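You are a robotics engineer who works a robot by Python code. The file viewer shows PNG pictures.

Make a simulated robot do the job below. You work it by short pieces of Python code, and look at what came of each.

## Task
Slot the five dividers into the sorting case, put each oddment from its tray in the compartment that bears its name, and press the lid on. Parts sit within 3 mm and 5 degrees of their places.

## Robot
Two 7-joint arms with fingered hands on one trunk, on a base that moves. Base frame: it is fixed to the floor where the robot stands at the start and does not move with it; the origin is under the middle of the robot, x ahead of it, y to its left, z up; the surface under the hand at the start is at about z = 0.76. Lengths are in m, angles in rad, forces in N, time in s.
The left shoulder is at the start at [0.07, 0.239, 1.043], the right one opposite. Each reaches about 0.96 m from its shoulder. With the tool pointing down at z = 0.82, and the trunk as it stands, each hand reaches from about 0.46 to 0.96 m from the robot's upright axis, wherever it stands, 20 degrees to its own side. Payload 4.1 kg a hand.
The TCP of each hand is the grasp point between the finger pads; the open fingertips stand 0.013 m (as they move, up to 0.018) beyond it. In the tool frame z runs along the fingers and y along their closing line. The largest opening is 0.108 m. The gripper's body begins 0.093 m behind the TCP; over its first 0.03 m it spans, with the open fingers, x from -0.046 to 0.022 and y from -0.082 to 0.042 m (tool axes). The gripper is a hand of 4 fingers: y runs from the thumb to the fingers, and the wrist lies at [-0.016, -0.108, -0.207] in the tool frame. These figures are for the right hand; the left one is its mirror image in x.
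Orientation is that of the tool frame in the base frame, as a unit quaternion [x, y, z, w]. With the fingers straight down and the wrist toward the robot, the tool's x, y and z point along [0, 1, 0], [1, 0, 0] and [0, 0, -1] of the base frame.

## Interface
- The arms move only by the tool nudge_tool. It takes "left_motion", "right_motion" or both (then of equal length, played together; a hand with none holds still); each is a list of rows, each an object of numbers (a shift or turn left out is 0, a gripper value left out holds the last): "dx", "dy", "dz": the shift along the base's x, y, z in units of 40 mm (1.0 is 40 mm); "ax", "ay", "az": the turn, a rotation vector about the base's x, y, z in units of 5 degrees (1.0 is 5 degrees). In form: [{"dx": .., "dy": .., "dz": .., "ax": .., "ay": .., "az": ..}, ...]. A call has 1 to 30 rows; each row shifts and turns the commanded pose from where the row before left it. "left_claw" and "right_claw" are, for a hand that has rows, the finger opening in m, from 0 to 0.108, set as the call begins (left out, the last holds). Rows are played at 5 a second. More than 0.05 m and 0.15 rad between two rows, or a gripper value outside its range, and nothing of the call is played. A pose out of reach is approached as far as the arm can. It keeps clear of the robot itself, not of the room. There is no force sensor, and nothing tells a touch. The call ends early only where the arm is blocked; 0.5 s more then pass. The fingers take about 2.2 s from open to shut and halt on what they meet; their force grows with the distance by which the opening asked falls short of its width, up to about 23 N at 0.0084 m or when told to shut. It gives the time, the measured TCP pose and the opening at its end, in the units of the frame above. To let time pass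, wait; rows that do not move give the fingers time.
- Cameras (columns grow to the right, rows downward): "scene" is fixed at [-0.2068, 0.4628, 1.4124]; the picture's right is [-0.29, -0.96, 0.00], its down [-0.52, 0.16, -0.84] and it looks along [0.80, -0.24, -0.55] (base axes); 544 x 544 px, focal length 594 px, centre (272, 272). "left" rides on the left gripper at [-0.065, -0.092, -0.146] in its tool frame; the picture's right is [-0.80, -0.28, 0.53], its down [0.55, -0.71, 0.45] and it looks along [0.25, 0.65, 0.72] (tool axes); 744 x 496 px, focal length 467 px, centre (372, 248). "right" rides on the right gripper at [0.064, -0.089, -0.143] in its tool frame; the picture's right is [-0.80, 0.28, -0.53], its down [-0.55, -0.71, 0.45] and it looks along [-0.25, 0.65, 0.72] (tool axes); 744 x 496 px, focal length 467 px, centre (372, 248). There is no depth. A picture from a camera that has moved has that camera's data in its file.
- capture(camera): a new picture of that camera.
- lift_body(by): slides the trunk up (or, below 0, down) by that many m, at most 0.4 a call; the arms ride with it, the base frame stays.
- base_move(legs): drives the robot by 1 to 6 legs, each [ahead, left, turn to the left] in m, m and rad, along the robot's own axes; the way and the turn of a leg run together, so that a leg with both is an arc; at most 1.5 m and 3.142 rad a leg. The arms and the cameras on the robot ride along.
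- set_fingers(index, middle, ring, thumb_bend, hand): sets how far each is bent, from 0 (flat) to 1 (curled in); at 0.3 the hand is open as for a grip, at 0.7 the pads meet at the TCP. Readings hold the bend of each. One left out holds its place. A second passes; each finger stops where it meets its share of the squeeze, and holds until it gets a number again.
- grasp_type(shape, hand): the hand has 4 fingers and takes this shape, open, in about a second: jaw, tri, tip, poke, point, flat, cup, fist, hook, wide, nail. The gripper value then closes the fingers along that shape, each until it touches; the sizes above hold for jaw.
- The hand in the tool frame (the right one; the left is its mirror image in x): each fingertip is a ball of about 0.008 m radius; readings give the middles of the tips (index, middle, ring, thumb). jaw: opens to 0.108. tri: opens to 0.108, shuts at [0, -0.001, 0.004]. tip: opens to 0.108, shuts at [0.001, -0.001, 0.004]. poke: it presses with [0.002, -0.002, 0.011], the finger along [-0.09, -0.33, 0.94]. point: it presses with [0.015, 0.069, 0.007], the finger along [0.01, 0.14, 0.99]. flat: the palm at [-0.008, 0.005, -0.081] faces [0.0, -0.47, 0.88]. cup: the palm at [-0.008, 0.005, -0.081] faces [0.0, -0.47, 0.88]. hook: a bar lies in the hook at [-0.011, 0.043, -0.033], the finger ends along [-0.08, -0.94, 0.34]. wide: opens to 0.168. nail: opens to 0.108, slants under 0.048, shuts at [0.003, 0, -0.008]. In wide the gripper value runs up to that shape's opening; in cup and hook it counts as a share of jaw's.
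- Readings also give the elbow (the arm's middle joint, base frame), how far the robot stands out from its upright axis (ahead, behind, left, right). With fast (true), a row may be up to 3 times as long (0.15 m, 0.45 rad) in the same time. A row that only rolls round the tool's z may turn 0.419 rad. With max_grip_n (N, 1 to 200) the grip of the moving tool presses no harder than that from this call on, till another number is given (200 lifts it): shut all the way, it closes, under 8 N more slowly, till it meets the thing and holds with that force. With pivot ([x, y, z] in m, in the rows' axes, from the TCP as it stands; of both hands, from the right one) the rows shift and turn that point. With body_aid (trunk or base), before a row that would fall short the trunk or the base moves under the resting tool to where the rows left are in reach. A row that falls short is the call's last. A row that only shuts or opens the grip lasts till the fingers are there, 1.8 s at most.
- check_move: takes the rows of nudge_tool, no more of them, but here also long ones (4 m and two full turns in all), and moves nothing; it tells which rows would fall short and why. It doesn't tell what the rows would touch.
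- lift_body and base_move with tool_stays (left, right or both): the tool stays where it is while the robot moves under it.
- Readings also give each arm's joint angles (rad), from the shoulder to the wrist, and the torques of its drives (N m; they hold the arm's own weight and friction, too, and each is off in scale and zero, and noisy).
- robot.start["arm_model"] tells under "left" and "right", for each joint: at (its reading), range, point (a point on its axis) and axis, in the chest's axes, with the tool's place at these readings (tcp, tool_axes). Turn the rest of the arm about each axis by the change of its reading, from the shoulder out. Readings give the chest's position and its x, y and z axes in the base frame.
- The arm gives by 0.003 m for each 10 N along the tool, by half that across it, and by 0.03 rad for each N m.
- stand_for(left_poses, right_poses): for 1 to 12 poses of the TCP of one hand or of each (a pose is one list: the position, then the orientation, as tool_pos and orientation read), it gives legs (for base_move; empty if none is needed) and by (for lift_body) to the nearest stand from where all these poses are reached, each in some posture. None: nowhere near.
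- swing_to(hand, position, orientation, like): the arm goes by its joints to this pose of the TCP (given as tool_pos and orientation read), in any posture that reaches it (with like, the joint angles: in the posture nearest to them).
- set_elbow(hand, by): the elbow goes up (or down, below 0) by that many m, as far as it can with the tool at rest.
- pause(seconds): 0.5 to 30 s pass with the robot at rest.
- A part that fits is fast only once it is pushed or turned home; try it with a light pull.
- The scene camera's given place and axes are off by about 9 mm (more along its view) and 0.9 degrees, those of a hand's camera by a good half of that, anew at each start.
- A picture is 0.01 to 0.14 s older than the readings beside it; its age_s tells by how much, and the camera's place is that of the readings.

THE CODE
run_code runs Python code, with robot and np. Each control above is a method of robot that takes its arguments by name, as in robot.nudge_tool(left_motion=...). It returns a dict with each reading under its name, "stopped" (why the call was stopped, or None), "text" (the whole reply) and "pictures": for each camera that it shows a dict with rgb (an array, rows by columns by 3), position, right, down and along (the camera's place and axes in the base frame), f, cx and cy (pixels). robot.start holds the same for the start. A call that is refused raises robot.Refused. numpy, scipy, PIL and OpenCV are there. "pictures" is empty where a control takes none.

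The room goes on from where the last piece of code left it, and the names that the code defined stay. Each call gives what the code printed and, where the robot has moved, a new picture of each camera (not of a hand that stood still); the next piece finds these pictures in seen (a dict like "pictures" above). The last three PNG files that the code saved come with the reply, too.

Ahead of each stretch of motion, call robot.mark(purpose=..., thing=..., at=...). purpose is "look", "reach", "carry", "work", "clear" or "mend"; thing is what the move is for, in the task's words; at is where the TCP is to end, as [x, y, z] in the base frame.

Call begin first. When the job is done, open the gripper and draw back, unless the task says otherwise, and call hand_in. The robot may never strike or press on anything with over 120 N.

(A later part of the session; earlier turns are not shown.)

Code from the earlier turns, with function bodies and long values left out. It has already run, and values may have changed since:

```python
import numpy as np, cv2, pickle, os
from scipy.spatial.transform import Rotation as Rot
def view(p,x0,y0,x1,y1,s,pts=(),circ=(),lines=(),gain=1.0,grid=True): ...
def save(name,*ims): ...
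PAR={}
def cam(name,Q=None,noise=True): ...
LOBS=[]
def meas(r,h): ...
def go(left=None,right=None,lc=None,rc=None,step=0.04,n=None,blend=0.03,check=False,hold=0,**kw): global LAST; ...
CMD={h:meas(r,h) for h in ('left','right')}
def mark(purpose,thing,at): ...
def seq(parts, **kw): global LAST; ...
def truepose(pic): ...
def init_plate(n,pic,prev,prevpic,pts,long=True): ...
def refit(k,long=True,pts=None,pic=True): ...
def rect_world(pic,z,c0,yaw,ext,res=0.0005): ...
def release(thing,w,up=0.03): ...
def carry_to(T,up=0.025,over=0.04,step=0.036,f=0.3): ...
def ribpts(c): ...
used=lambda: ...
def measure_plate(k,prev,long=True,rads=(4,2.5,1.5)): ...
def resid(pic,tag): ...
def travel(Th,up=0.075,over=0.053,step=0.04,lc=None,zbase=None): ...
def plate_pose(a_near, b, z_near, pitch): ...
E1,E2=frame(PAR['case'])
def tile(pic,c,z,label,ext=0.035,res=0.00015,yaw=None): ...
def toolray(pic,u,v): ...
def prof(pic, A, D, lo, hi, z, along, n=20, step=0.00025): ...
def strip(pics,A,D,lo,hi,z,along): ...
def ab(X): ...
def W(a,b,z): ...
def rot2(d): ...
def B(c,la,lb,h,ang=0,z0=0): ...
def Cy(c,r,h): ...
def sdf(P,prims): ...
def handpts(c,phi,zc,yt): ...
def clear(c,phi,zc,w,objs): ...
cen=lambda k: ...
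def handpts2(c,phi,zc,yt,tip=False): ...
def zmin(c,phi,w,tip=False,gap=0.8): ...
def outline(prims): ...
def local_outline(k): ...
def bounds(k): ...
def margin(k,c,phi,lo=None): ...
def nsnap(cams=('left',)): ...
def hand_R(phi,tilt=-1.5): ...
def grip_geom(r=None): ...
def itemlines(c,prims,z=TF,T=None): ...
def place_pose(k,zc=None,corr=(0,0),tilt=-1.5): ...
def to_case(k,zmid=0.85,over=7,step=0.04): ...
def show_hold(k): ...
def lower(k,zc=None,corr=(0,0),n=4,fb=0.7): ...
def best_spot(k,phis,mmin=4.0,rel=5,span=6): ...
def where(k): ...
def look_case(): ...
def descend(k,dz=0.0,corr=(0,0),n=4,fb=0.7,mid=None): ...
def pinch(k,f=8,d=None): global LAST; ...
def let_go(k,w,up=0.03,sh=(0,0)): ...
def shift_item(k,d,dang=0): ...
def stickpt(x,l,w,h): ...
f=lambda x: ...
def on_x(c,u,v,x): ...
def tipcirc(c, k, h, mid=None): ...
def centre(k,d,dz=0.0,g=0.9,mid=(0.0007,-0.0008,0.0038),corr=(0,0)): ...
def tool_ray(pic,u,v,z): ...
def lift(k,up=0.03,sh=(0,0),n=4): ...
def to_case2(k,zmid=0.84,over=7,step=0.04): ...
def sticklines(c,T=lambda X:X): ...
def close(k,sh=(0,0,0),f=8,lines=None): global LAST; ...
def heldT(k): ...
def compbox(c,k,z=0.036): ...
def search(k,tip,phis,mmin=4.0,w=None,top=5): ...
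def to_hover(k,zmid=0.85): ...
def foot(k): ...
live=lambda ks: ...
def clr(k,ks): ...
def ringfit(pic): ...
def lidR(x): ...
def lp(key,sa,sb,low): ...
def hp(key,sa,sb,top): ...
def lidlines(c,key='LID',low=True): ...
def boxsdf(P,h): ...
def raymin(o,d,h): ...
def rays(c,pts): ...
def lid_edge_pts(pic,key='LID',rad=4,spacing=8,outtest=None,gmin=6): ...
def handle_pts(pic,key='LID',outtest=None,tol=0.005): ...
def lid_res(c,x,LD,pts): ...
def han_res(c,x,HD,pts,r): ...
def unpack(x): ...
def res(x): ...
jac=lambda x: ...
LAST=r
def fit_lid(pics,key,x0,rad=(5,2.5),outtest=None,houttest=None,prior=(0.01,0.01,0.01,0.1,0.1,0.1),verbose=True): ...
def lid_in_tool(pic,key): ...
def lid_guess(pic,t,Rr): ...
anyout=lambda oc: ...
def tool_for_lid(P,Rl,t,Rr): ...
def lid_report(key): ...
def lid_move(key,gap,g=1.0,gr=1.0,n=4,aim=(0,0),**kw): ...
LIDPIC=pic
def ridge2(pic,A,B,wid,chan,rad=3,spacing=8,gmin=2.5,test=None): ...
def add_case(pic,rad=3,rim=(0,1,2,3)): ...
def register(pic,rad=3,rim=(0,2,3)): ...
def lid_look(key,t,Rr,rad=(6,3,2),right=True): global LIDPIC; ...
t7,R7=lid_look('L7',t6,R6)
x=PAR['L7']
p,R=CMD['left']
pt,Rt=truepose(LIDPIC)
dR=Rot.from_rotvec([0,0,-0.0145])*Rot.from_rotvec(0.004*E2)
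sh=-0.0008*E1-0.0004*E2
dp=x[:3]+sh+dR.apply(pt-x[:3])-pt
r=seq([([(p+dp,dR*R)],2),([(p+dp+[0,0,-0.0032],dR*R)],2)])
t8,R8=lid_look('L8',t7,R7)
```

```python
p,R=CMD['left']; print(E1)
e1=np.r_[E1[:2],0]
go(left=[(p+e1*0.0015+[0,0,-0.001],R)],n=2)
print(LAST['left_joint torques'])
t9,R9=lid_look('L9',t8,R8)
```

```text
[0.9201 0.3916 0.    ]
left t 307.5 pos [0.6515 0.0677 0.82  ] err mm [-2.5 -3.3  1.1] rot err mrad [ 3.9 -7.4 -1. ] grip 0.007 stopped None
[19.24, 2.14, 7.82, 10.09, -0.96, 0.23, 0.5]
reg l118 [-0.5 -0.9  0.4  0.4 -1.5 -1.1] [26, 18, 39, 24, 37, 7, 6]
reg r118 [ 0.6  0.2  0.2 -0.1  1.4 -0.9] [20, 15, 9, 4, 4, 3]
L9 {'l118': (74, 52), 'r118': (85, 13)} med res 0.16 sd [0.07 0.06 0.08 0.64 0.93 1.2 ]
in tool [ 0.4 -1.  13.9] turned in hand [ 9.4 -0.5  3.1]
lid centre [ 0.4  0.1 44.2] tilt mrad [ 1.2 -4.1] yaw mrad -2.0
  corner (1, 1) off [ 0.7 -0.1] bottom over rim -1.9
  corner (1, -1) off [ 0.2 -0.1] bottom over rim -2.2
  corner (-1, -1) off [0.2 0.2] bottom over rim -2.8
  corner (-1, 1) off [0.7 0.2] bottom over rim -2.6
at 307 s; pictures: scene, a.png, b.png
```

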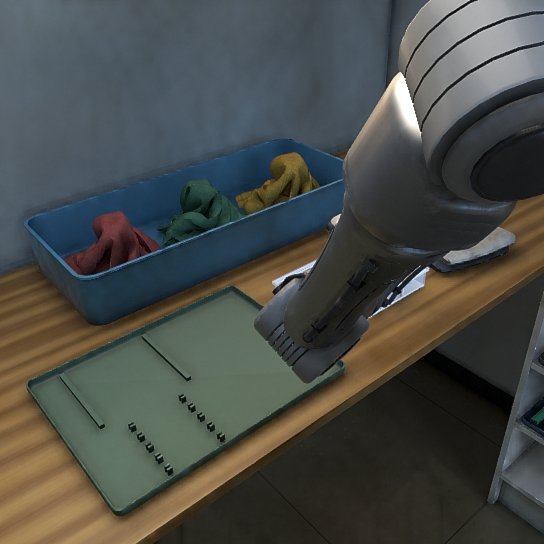

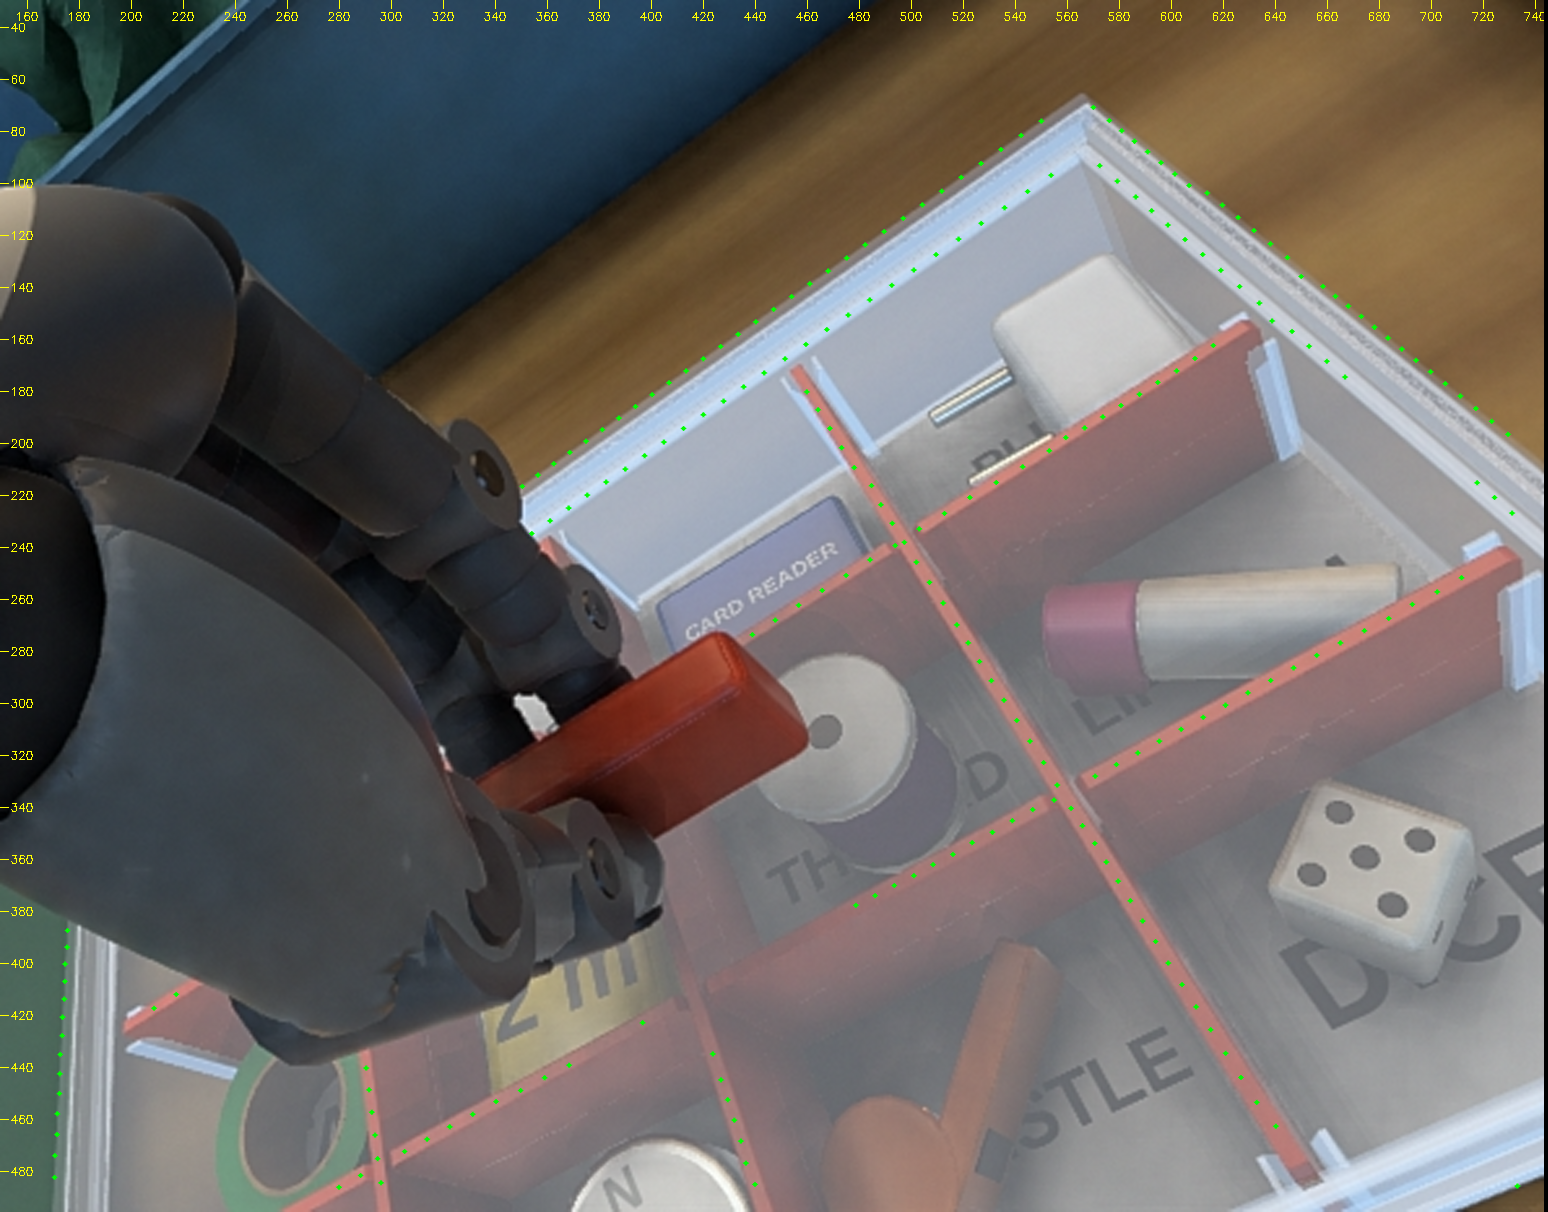

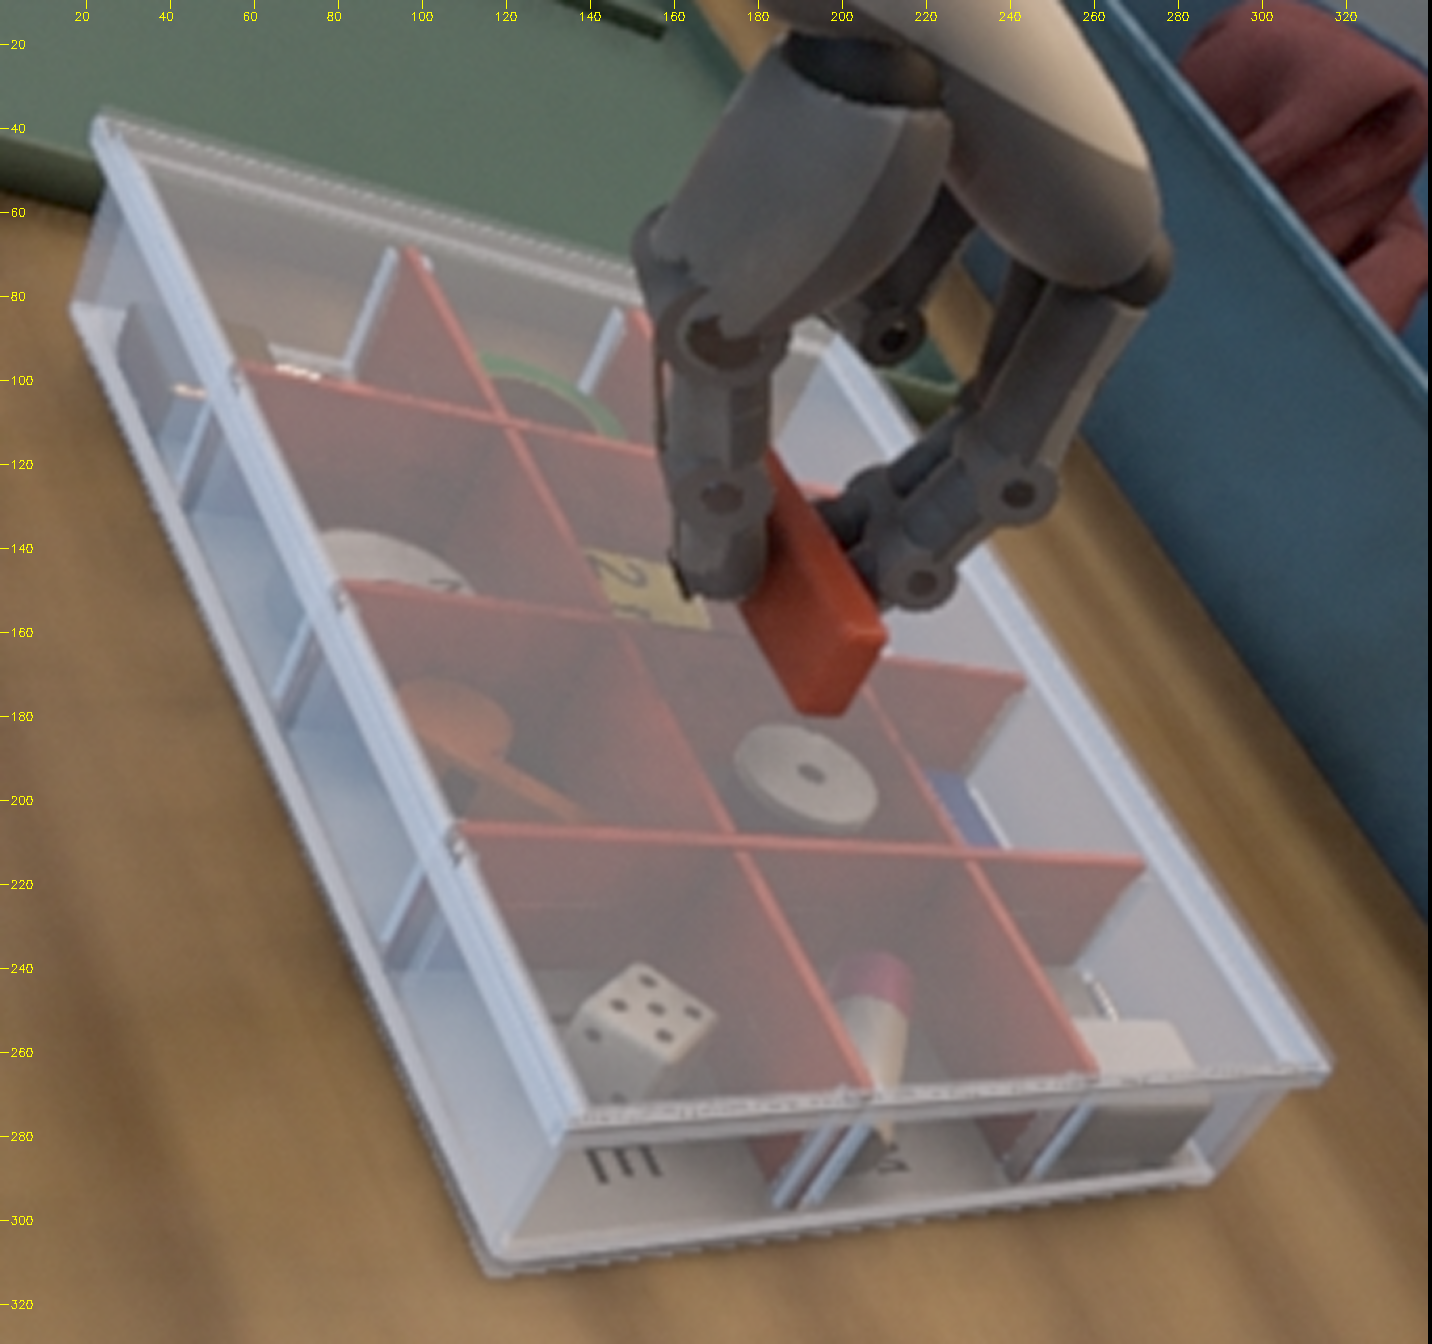

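```python
p,R=CMD['left']
mark('work','lid',meas(LAST,'left')[0]+[0,0,-0.005])
go(left=[(p+[0,0,-0.007],R)],n=4)
print(LAST['left_joint torques'])
t10,R10=lid_look('L10',t9,R9)
```

```text
left t 308.8 pos [0.6497 0.0674 0.8176] err mm [-4.3 -3.6  5.7] rot err mrad [ 4.  -7.4 -3.8] grip 0.0075 stopped None
[16.2, 2.17, 6.95, 7.11, -0.21, 0.24, 0.45]
reg l119 [ 1.1 -1.1  1.3 -0.3 -9.7  0.1] [16, 11, 25, 23, 37, 4, 6]
reg r119 [ 0.6  0.3  0.3 -0.4  1.5 -1.6] [20, 14, 16, 6, 17, 12]
L10 {'l119': (73, 50), 'r119': (71, 26)} med res 0.27 sd [0.09 0.07 0.11 0.86 1.18 1.56]
in tool [ 0.4 -1.5 12.7] turned in hand [10.5  7.1 -4.6]
lid centre [-0.9 -0.6 42.3] tilt mrad [12.7  2.9] yaw mrad 5.3
  corner (1, 1) off [-1.6 -0. ] bottom over rim -2.9
  corner (1, -1) off [-0.3 -0. ] bottom over rim -6.1
  corner (-1, -1) off [-0.3 -0.9] bottom over rim -5.6
  corner (-1, 1) off [-1.6 -0.9] bottom over rim -2.4
at 309 s; pictures: scene, left, a.png, b.png
```

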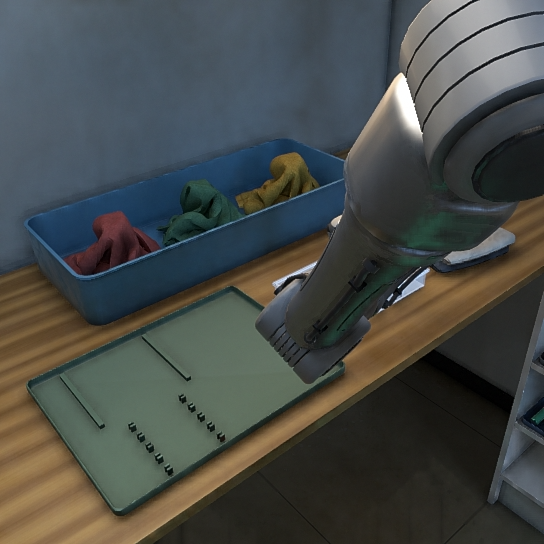

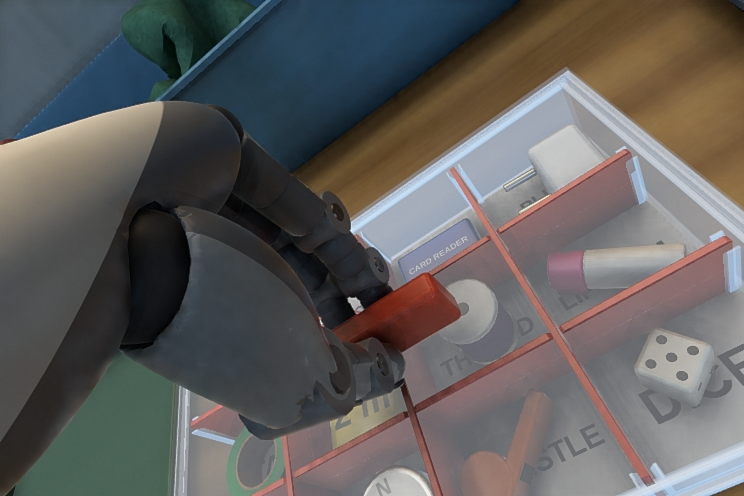

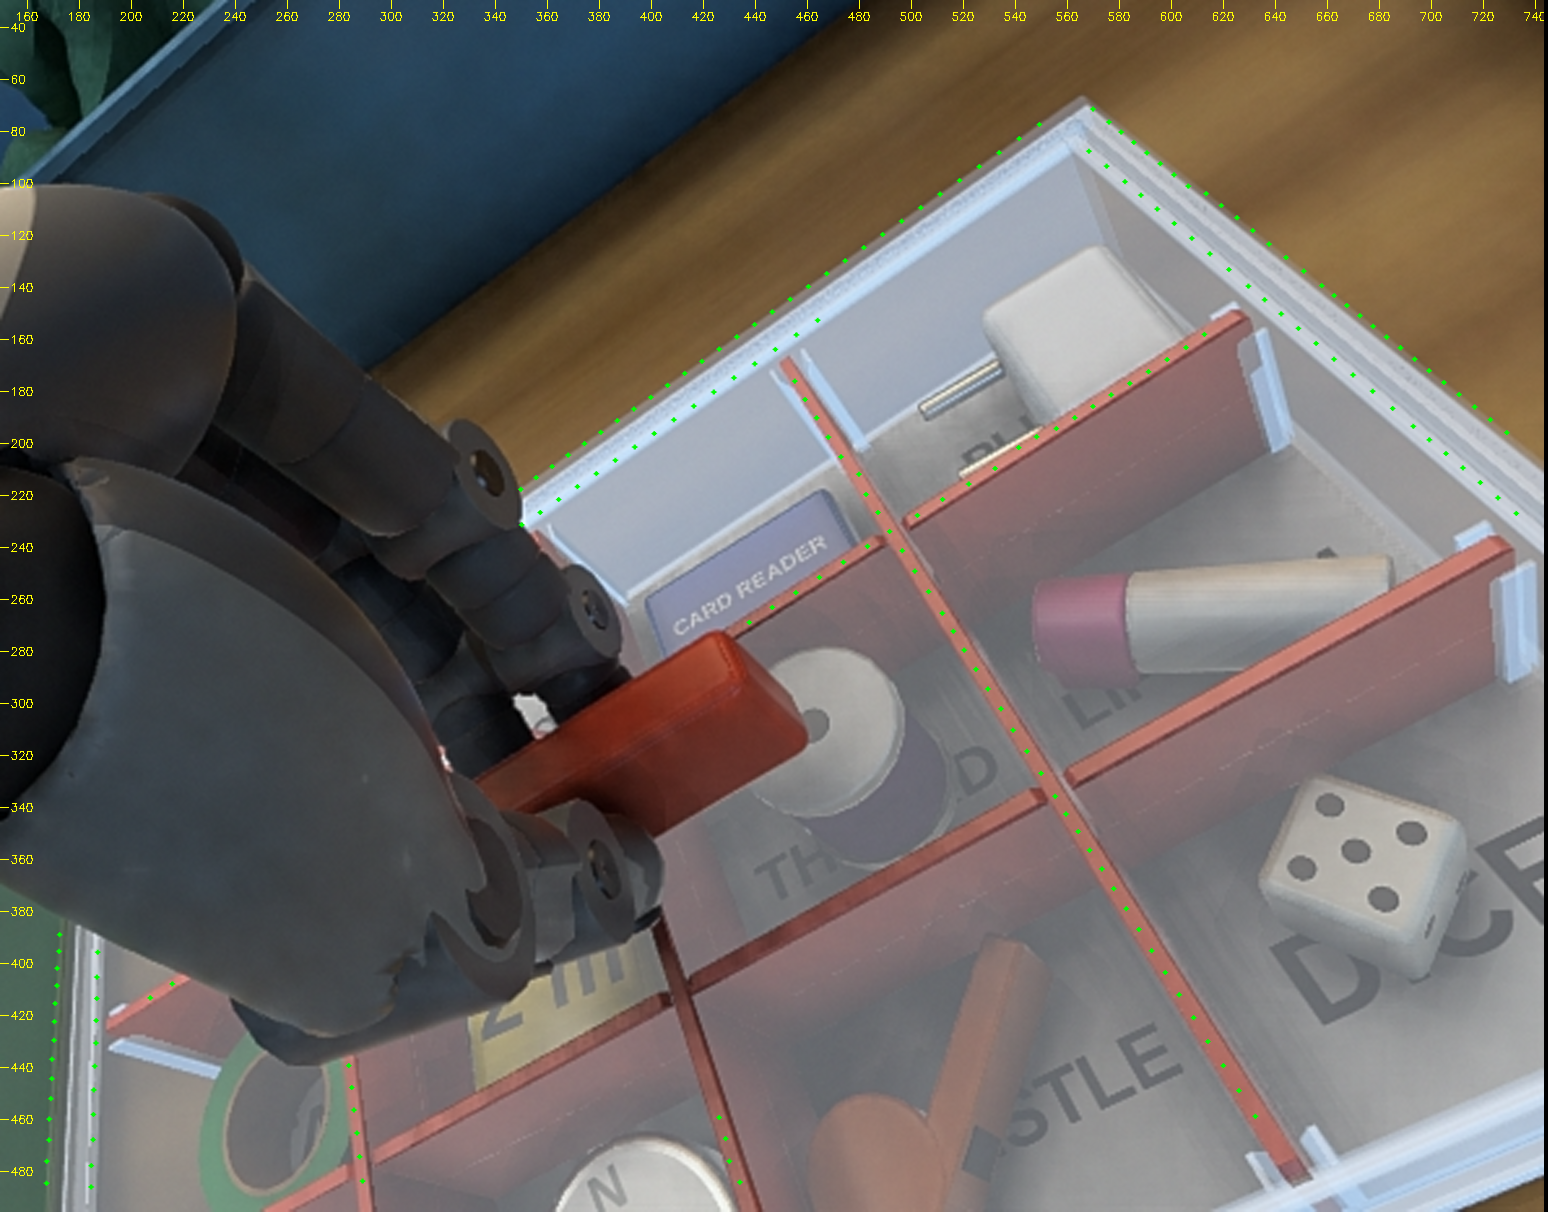

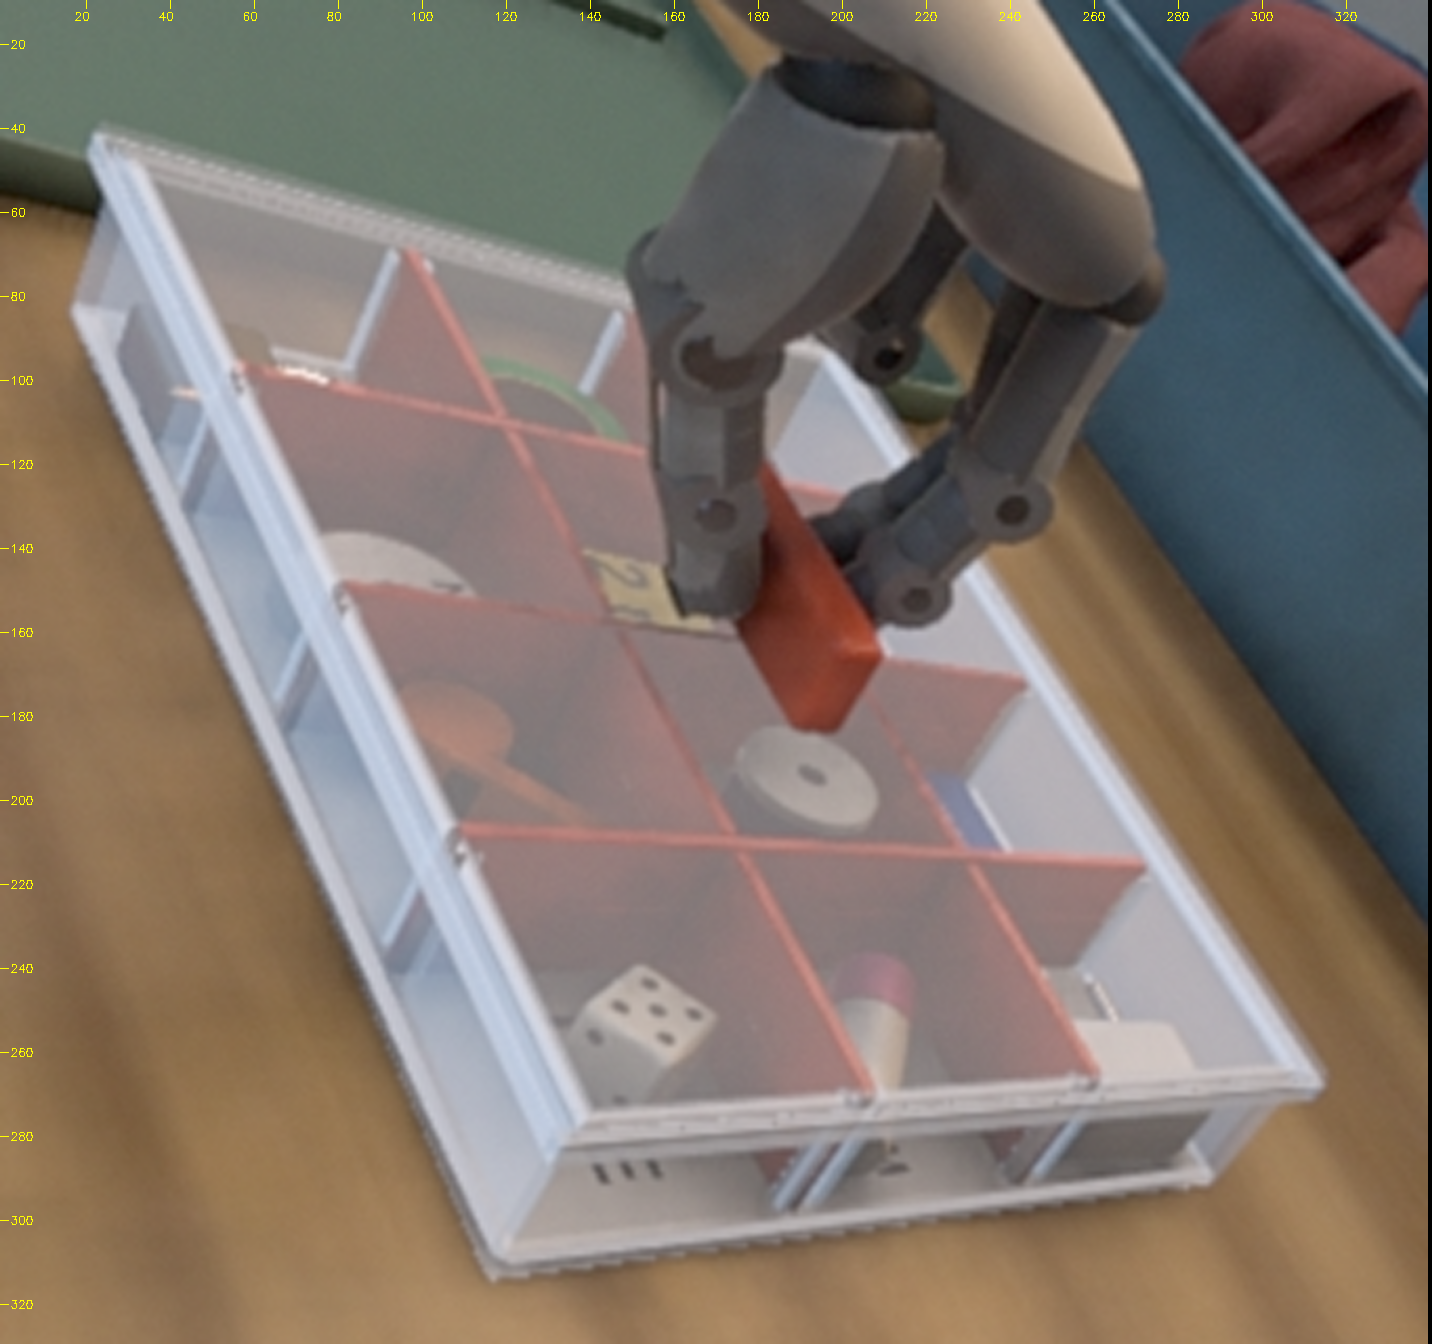

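```python
register('l119'); register('l119')
E,H=fit_lid(['l119'],'L10',lid_guess('l119',t9,R9),rad=(4,3,2),outtest=anyout,houttest=lambda oc:oc[1]>85)
lid_report('L10')
E,H=fit_lid(['l119','r119'],'L10',PAR['L10'].copy(),rad=(3,2),outtest=anyout,houttest=lambda oc:oc[1]>85)
lid_report('L10')
pts=np.vstack([o[3] for o in LOBS if o[5]=='riml119']+[E['l119']])
save('a.png',view(cam('l119'),150,30,744,496,2.6,pts=list(pts),gain=1.0))
```

```text
reg l119 [ 0.9 -1.6  1.7 -1.4 -8.8  0. ] [26, 11, 24, 28, 22, 37, 4, 6]
reg l119 [ 0.9 -1.6  1.7 -1.4 -8.8  0. ] [26, 11, 24, 28, 22, 37, 4, 6]
L10 {'l119': (72, 51)} med res 0.19 sd [0.1  0.07 0.11 0.87 1.54 2.16]
lid centre [-0.5 -0.6 42.2] tilt mrad [12.7  1.3] yaw mrad 5.6
  corner (1, 1) off [-1.2 -0. ] bottom over rim -2.9
  corner (1, -1) off [ 0.2 -0. ] bottom over rim -6.1
  corner (-1, -1) off [ 0.2 -0.9] bottom over rim -5.9
  corner (-1, 1) off [-1.2 -1. ] bottom over rim -2.7
L10 {'l119': (73, 51), 'r119': (62, 26)} med res 0.15 sd [0.08 0.06 0.1  0.82 1.18 1.4 ]
lid centre [-0.4 -0.6 42.2] tilt mrad [12.4  1.9] yaw mrad 4.0
  corner (1, 1) off [-0.9 -0.2] bottom over rim -3.0
  corner (1, -1) off [ 0.1 -0.1] bottom over rim -6.1
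  corner (-1, -1) off [ 0.1 -0.8] bottom over rim -5.8
  corner (-1, 1) off [-0.9 -0.8] bottom over rim -2.7
at 309 s; pictures: a.png
```

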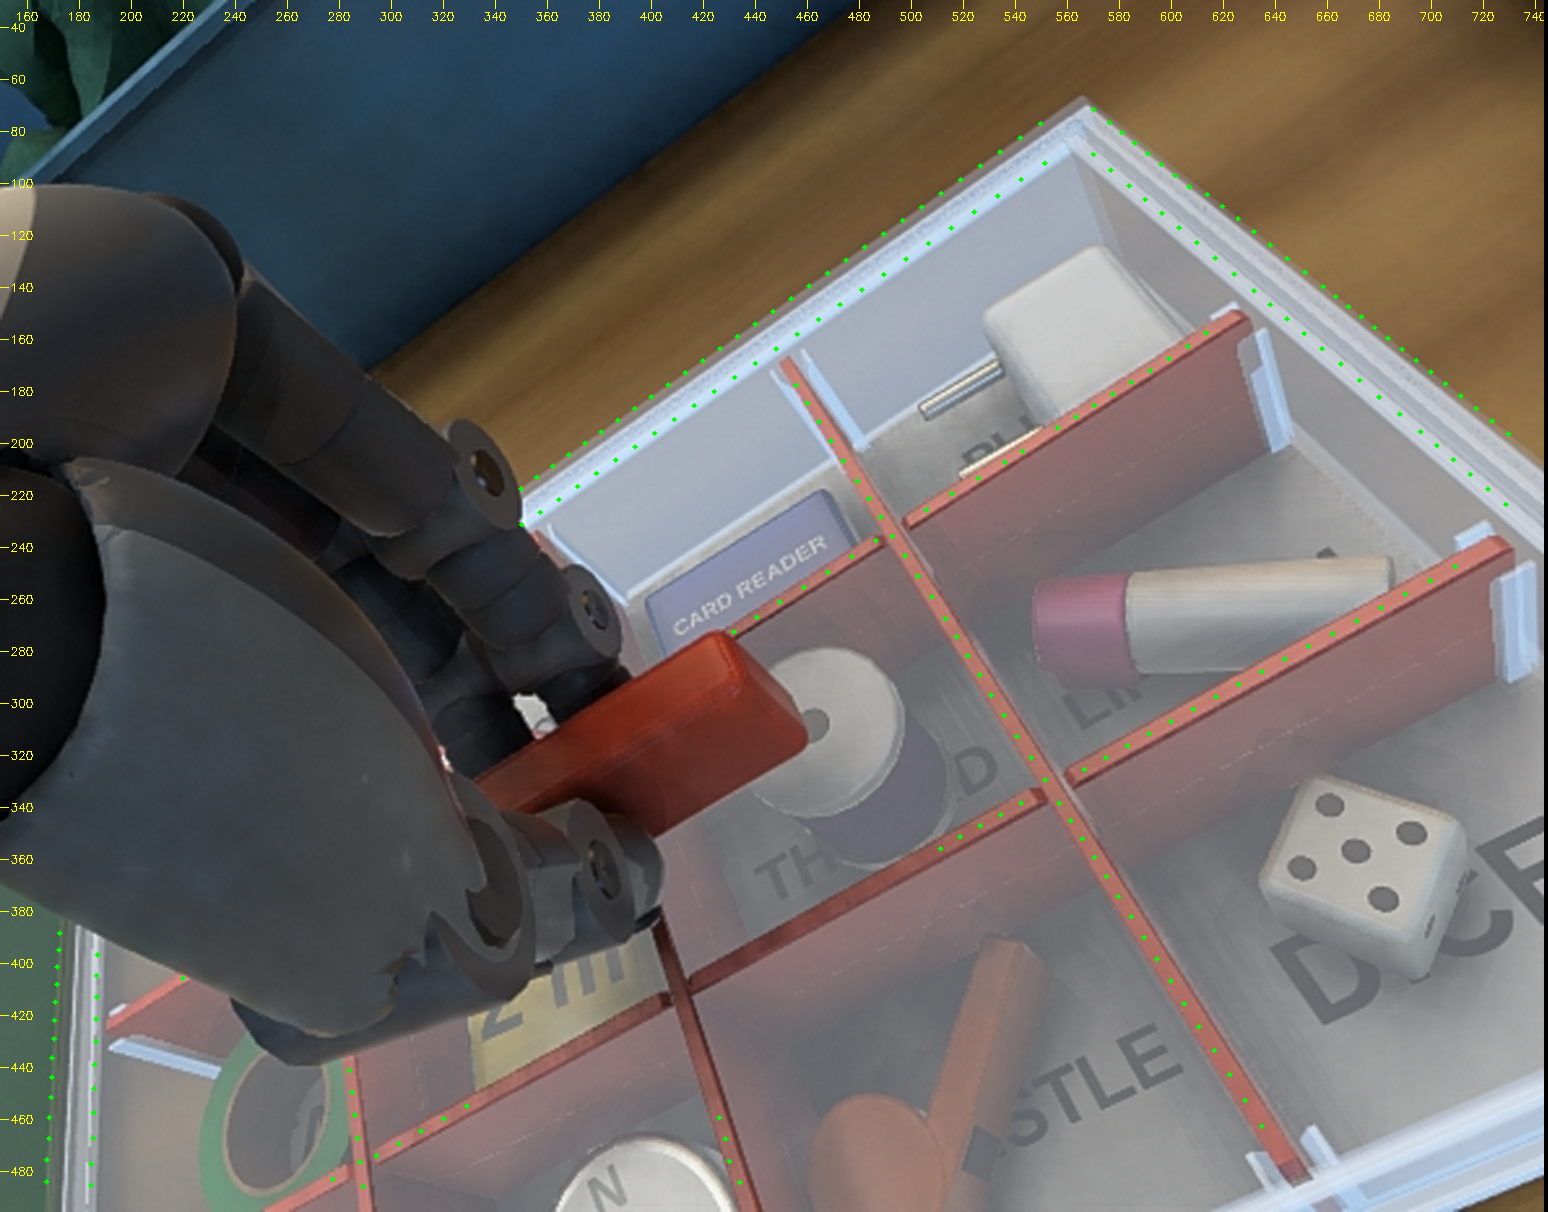

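```python
for k,key in ((118,'L9'),(119,'L10')):
    x0=PAR[key].copy()
    PAR['n_l%d'%k]=np.zeros(6); register('l%d'%k,rad=5,rim=()); register('l%d'%k,rim=())
    E,H=fit_lid(['l%d'%k],'tmp',lid_guess('l%d'%k,t9,R9),rad=(4,3,2),outtest=anyout,houttest=lambda oc:oc[1]>85); lid_report('tmp')
    PAR['n_r%d'%k]=PAR['n_r118'].copy()
    E,H=fit_lid(['r%d'%k],'tmp',x0,rad=(4,3,2),outtest=anyout,houttest=lambda oc:oc[1]>85); lid_report('tmp')
    save('r%d.png'%k,view(cam('r%d'%k),0,10,340,330,4.2,gain=1.4,pts=list(E['r%d'%k])))
```

```text
reg l118 [-0.6 -1.2  0.4 -1.2 -0.2 -0.2] [40, 24, 37, 8, 6]
reg l118 [-0.6 -1.2  0.4 -1.2 -0.3 -0.2] [40, 24, 37, 8, 6]
tmp {'l118': (73, 52)} med res 0.09 sd [0.09 0.06 0.1  0.78 1.21 1.78]
lid centre [ 0.3  0.  44.3] tilt mrad [ 0.9 -1. ] yaw mrad -3.1
  corner (1, 1) off [ 0.7 -0.2] bottom over rim -2.0
  corner (1, -1) off [-0.1 -0.2] bottom over rim -2.3
  corner (-1, -1) off [-0.1  0.3] bottom over rim -2.4
  corner (-1, 1) off [0.7 0.3] bottom over rim -2.2
tmp {'r118': (98, 12)} med res 0.14 sd [0.24 1.01 0.67 2.67 3.19 2.08]
lid centre [ 0.7  0.6 42.9] tilt mrad [ 2.  10.8] yaw mrad -1.7
  corner (1, 1) off [0.8 0.4] bottom over rim -4.3
  corner (1, -1) off [0.3 0.4] bottom over rim -4.8
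  corner (-1, -1) off [0.4 0.7] bottom over rim -3.1
  corner (-1, 1) off [0.8 0.7] bottom over rim -2.6
reg l119 [-0.5 -1.2  0.9  0.2 -0.3 -0.1] [8, 24, 36, 4, 6]
reg l119 [-0.5 -1.7  1.8 -1.2 -0.4 -0.9] [29, 23, 37, 4, 6]
tmp {'l119': (72, 51)} med res 0.19 sd [0.1  0.07 0.12 0.88 1.55 2.13]
lid centre [-0.4 -0.9 42.1] tilt mrad [6.3 5.6] yaw mrad 2.0
  corner (1, 1) off [-0.8 -0.6] bottom over rim -4.2
  corner (1, -1) off [-0.2 -0.6] bottom over rim -5.8
  corner (-1, -1) off [-0.2 -1. ] bottom over rim -4.9
  corner (-1, 1) off [-0.8 -1. ] bottom over rim -3.3
tmp {'r119': (96, 25)} med res 0.16 sd [0.22 0.63 0.44 1.95 2.91 1.75]
lid centre [ 0.4 -0.2 40.9] tilt mrad [1.  4.9] yaw mrad -2.5
  corner (1, 1) off [ 0.7 -0.4] bottom over rim -5.9
  corner (1, -1) off [ 0.  -0.4] bottom over rim -6.2
  corner (-1, -1) off [ 0. -0.] bottom over rim -5.4
  corner (-1, 1) off [ 0.7 -0. ] bottom over rim -5.1
at 309 s; pictures: r118.png, r119.png
```

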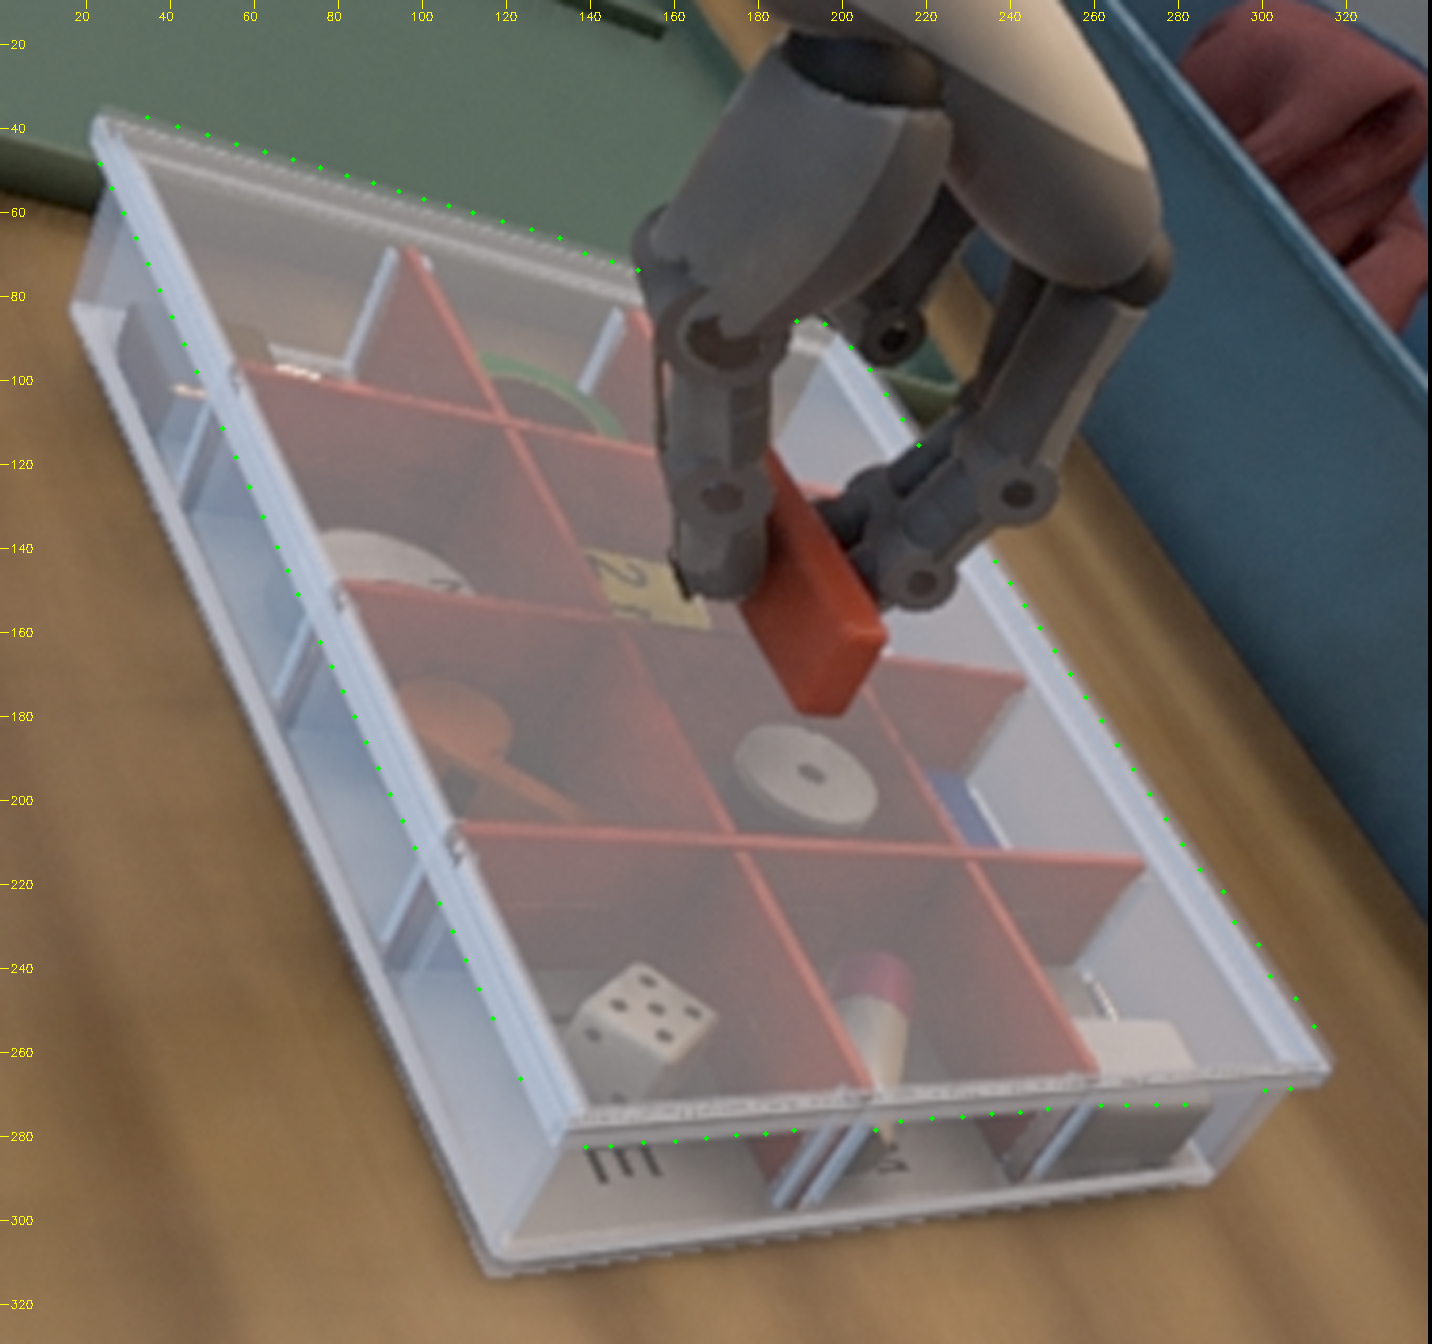

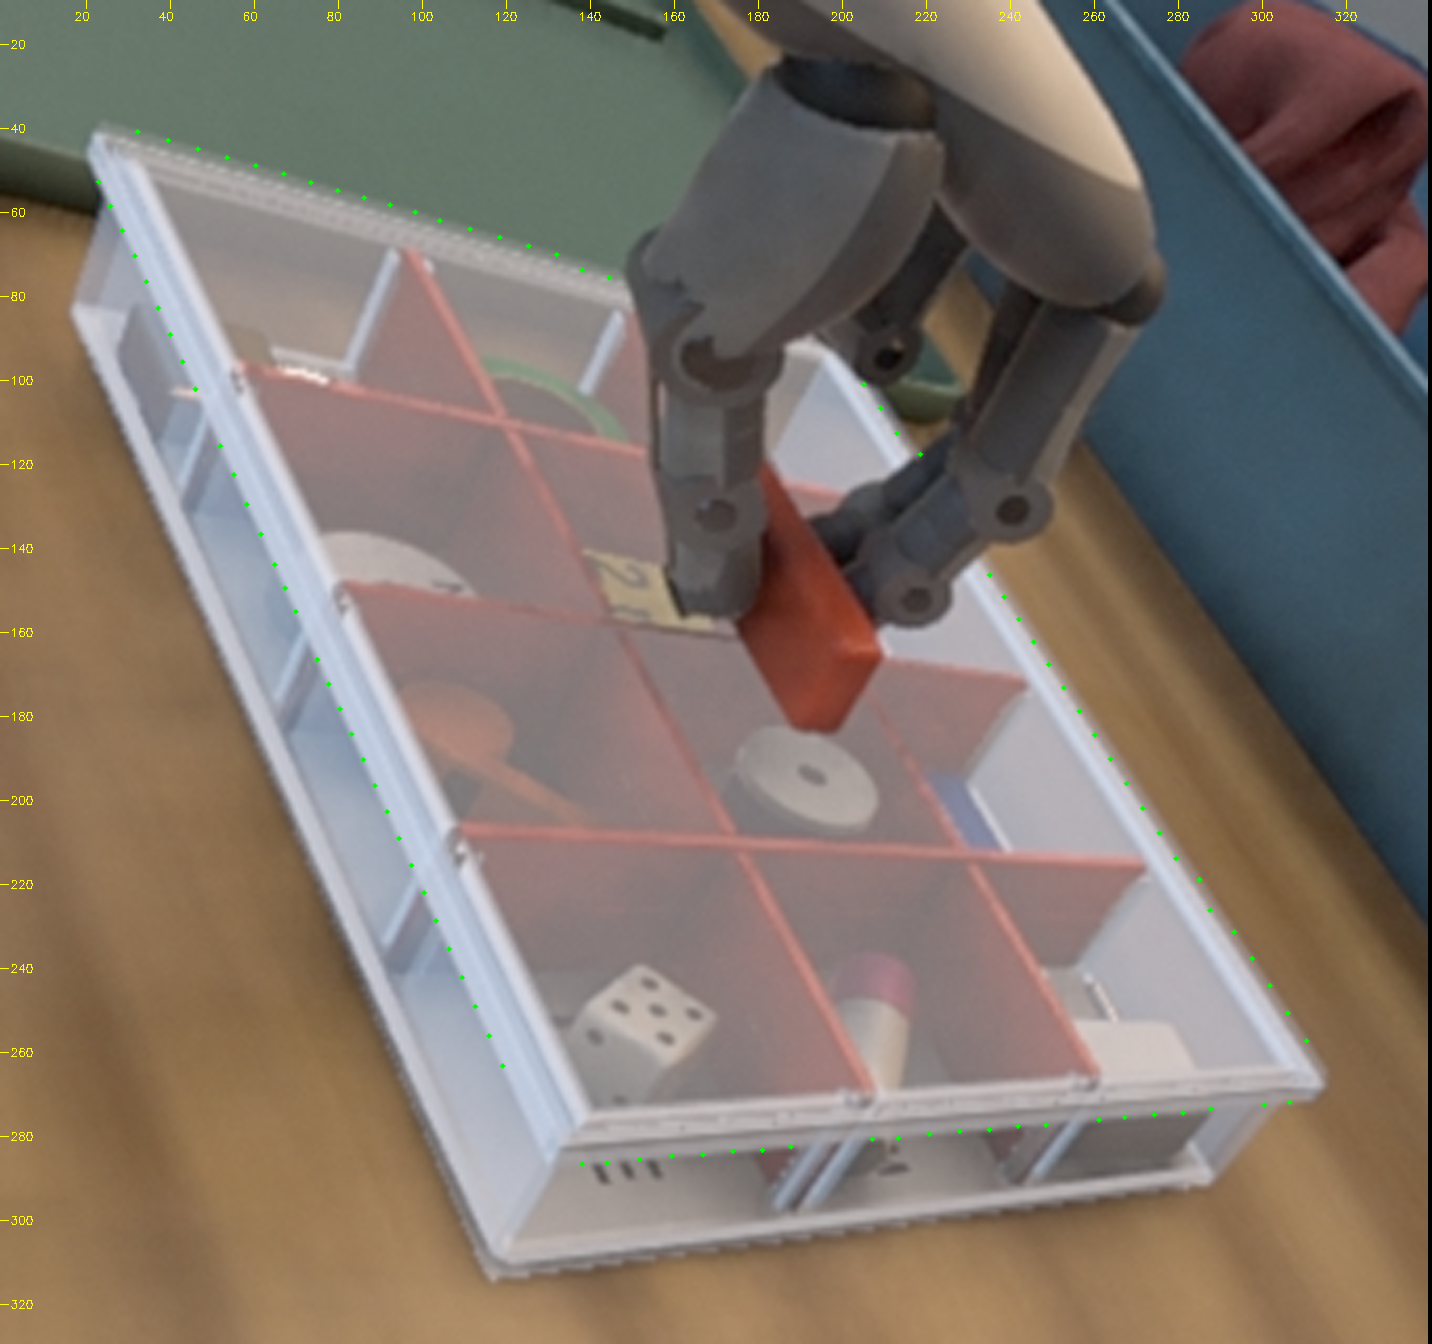

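```python
p,R=CMD['left']
go(left=[(p+[0.001,0.0005,-0.008],R)],n=3,hold=2)
print(LAST['left_joint torques'])
n=nsnap(('left','right')); print(n)
PAR['n_r%d'%n]=PAR['n_r118'].copy(); register('r%d'%n,rim=())
x0=PAR['tmp'].copy()
E,H=fit_lid(['r%d'%n],'L11',x0,rad=(4,3,2),outtest=anyout,houttest=lambda oc:oc[1]>85); lid_report('L11')
save('b.png',view(cam('r%d'%n),0,10,340,330,4.2,gain=1.4))
save('a.png',view(cam('l%d'%n),150,30,744,496,2.6,gain=1.0))
```

```text
left t 310.3 pos [0.6499 0.0675 0.8172] err mm [-5.1 -4.  13.3] rot err mrad [-3.2 -7.4 -5.6] grip 0.008 stopped None
[6.23, 4.67, 3.19, 1.37, 1.27, 0.09, 0.32]
120
reg r120 [-0.1  0.3  0.1 -0.7 -0.3 -0.5] [13, 7, 16, 12]
L11 {'r120': (98, 28)} med res 0.16 sd [0.23 0.71 0.49 2.31 3.01 1.86]
lid centre [ 0.4 -0.6 40.7] tilt mrad [0.4 6.9] yaw mrad -3.4
  corner (1, 1) off [ 0.8 -0.9] bottom over rim -6.4
  corner (1, -1) off [-0.  -0.9] bottom over rim -6.5
  corner (-1, -1) off [-0.  -0.4] bottom over rim -5.4
  corner (-1, 1) off [ 0.8 -0.4] bottom over rim -5.3
at 310 s; pictures: scene, b.png, a.png
```

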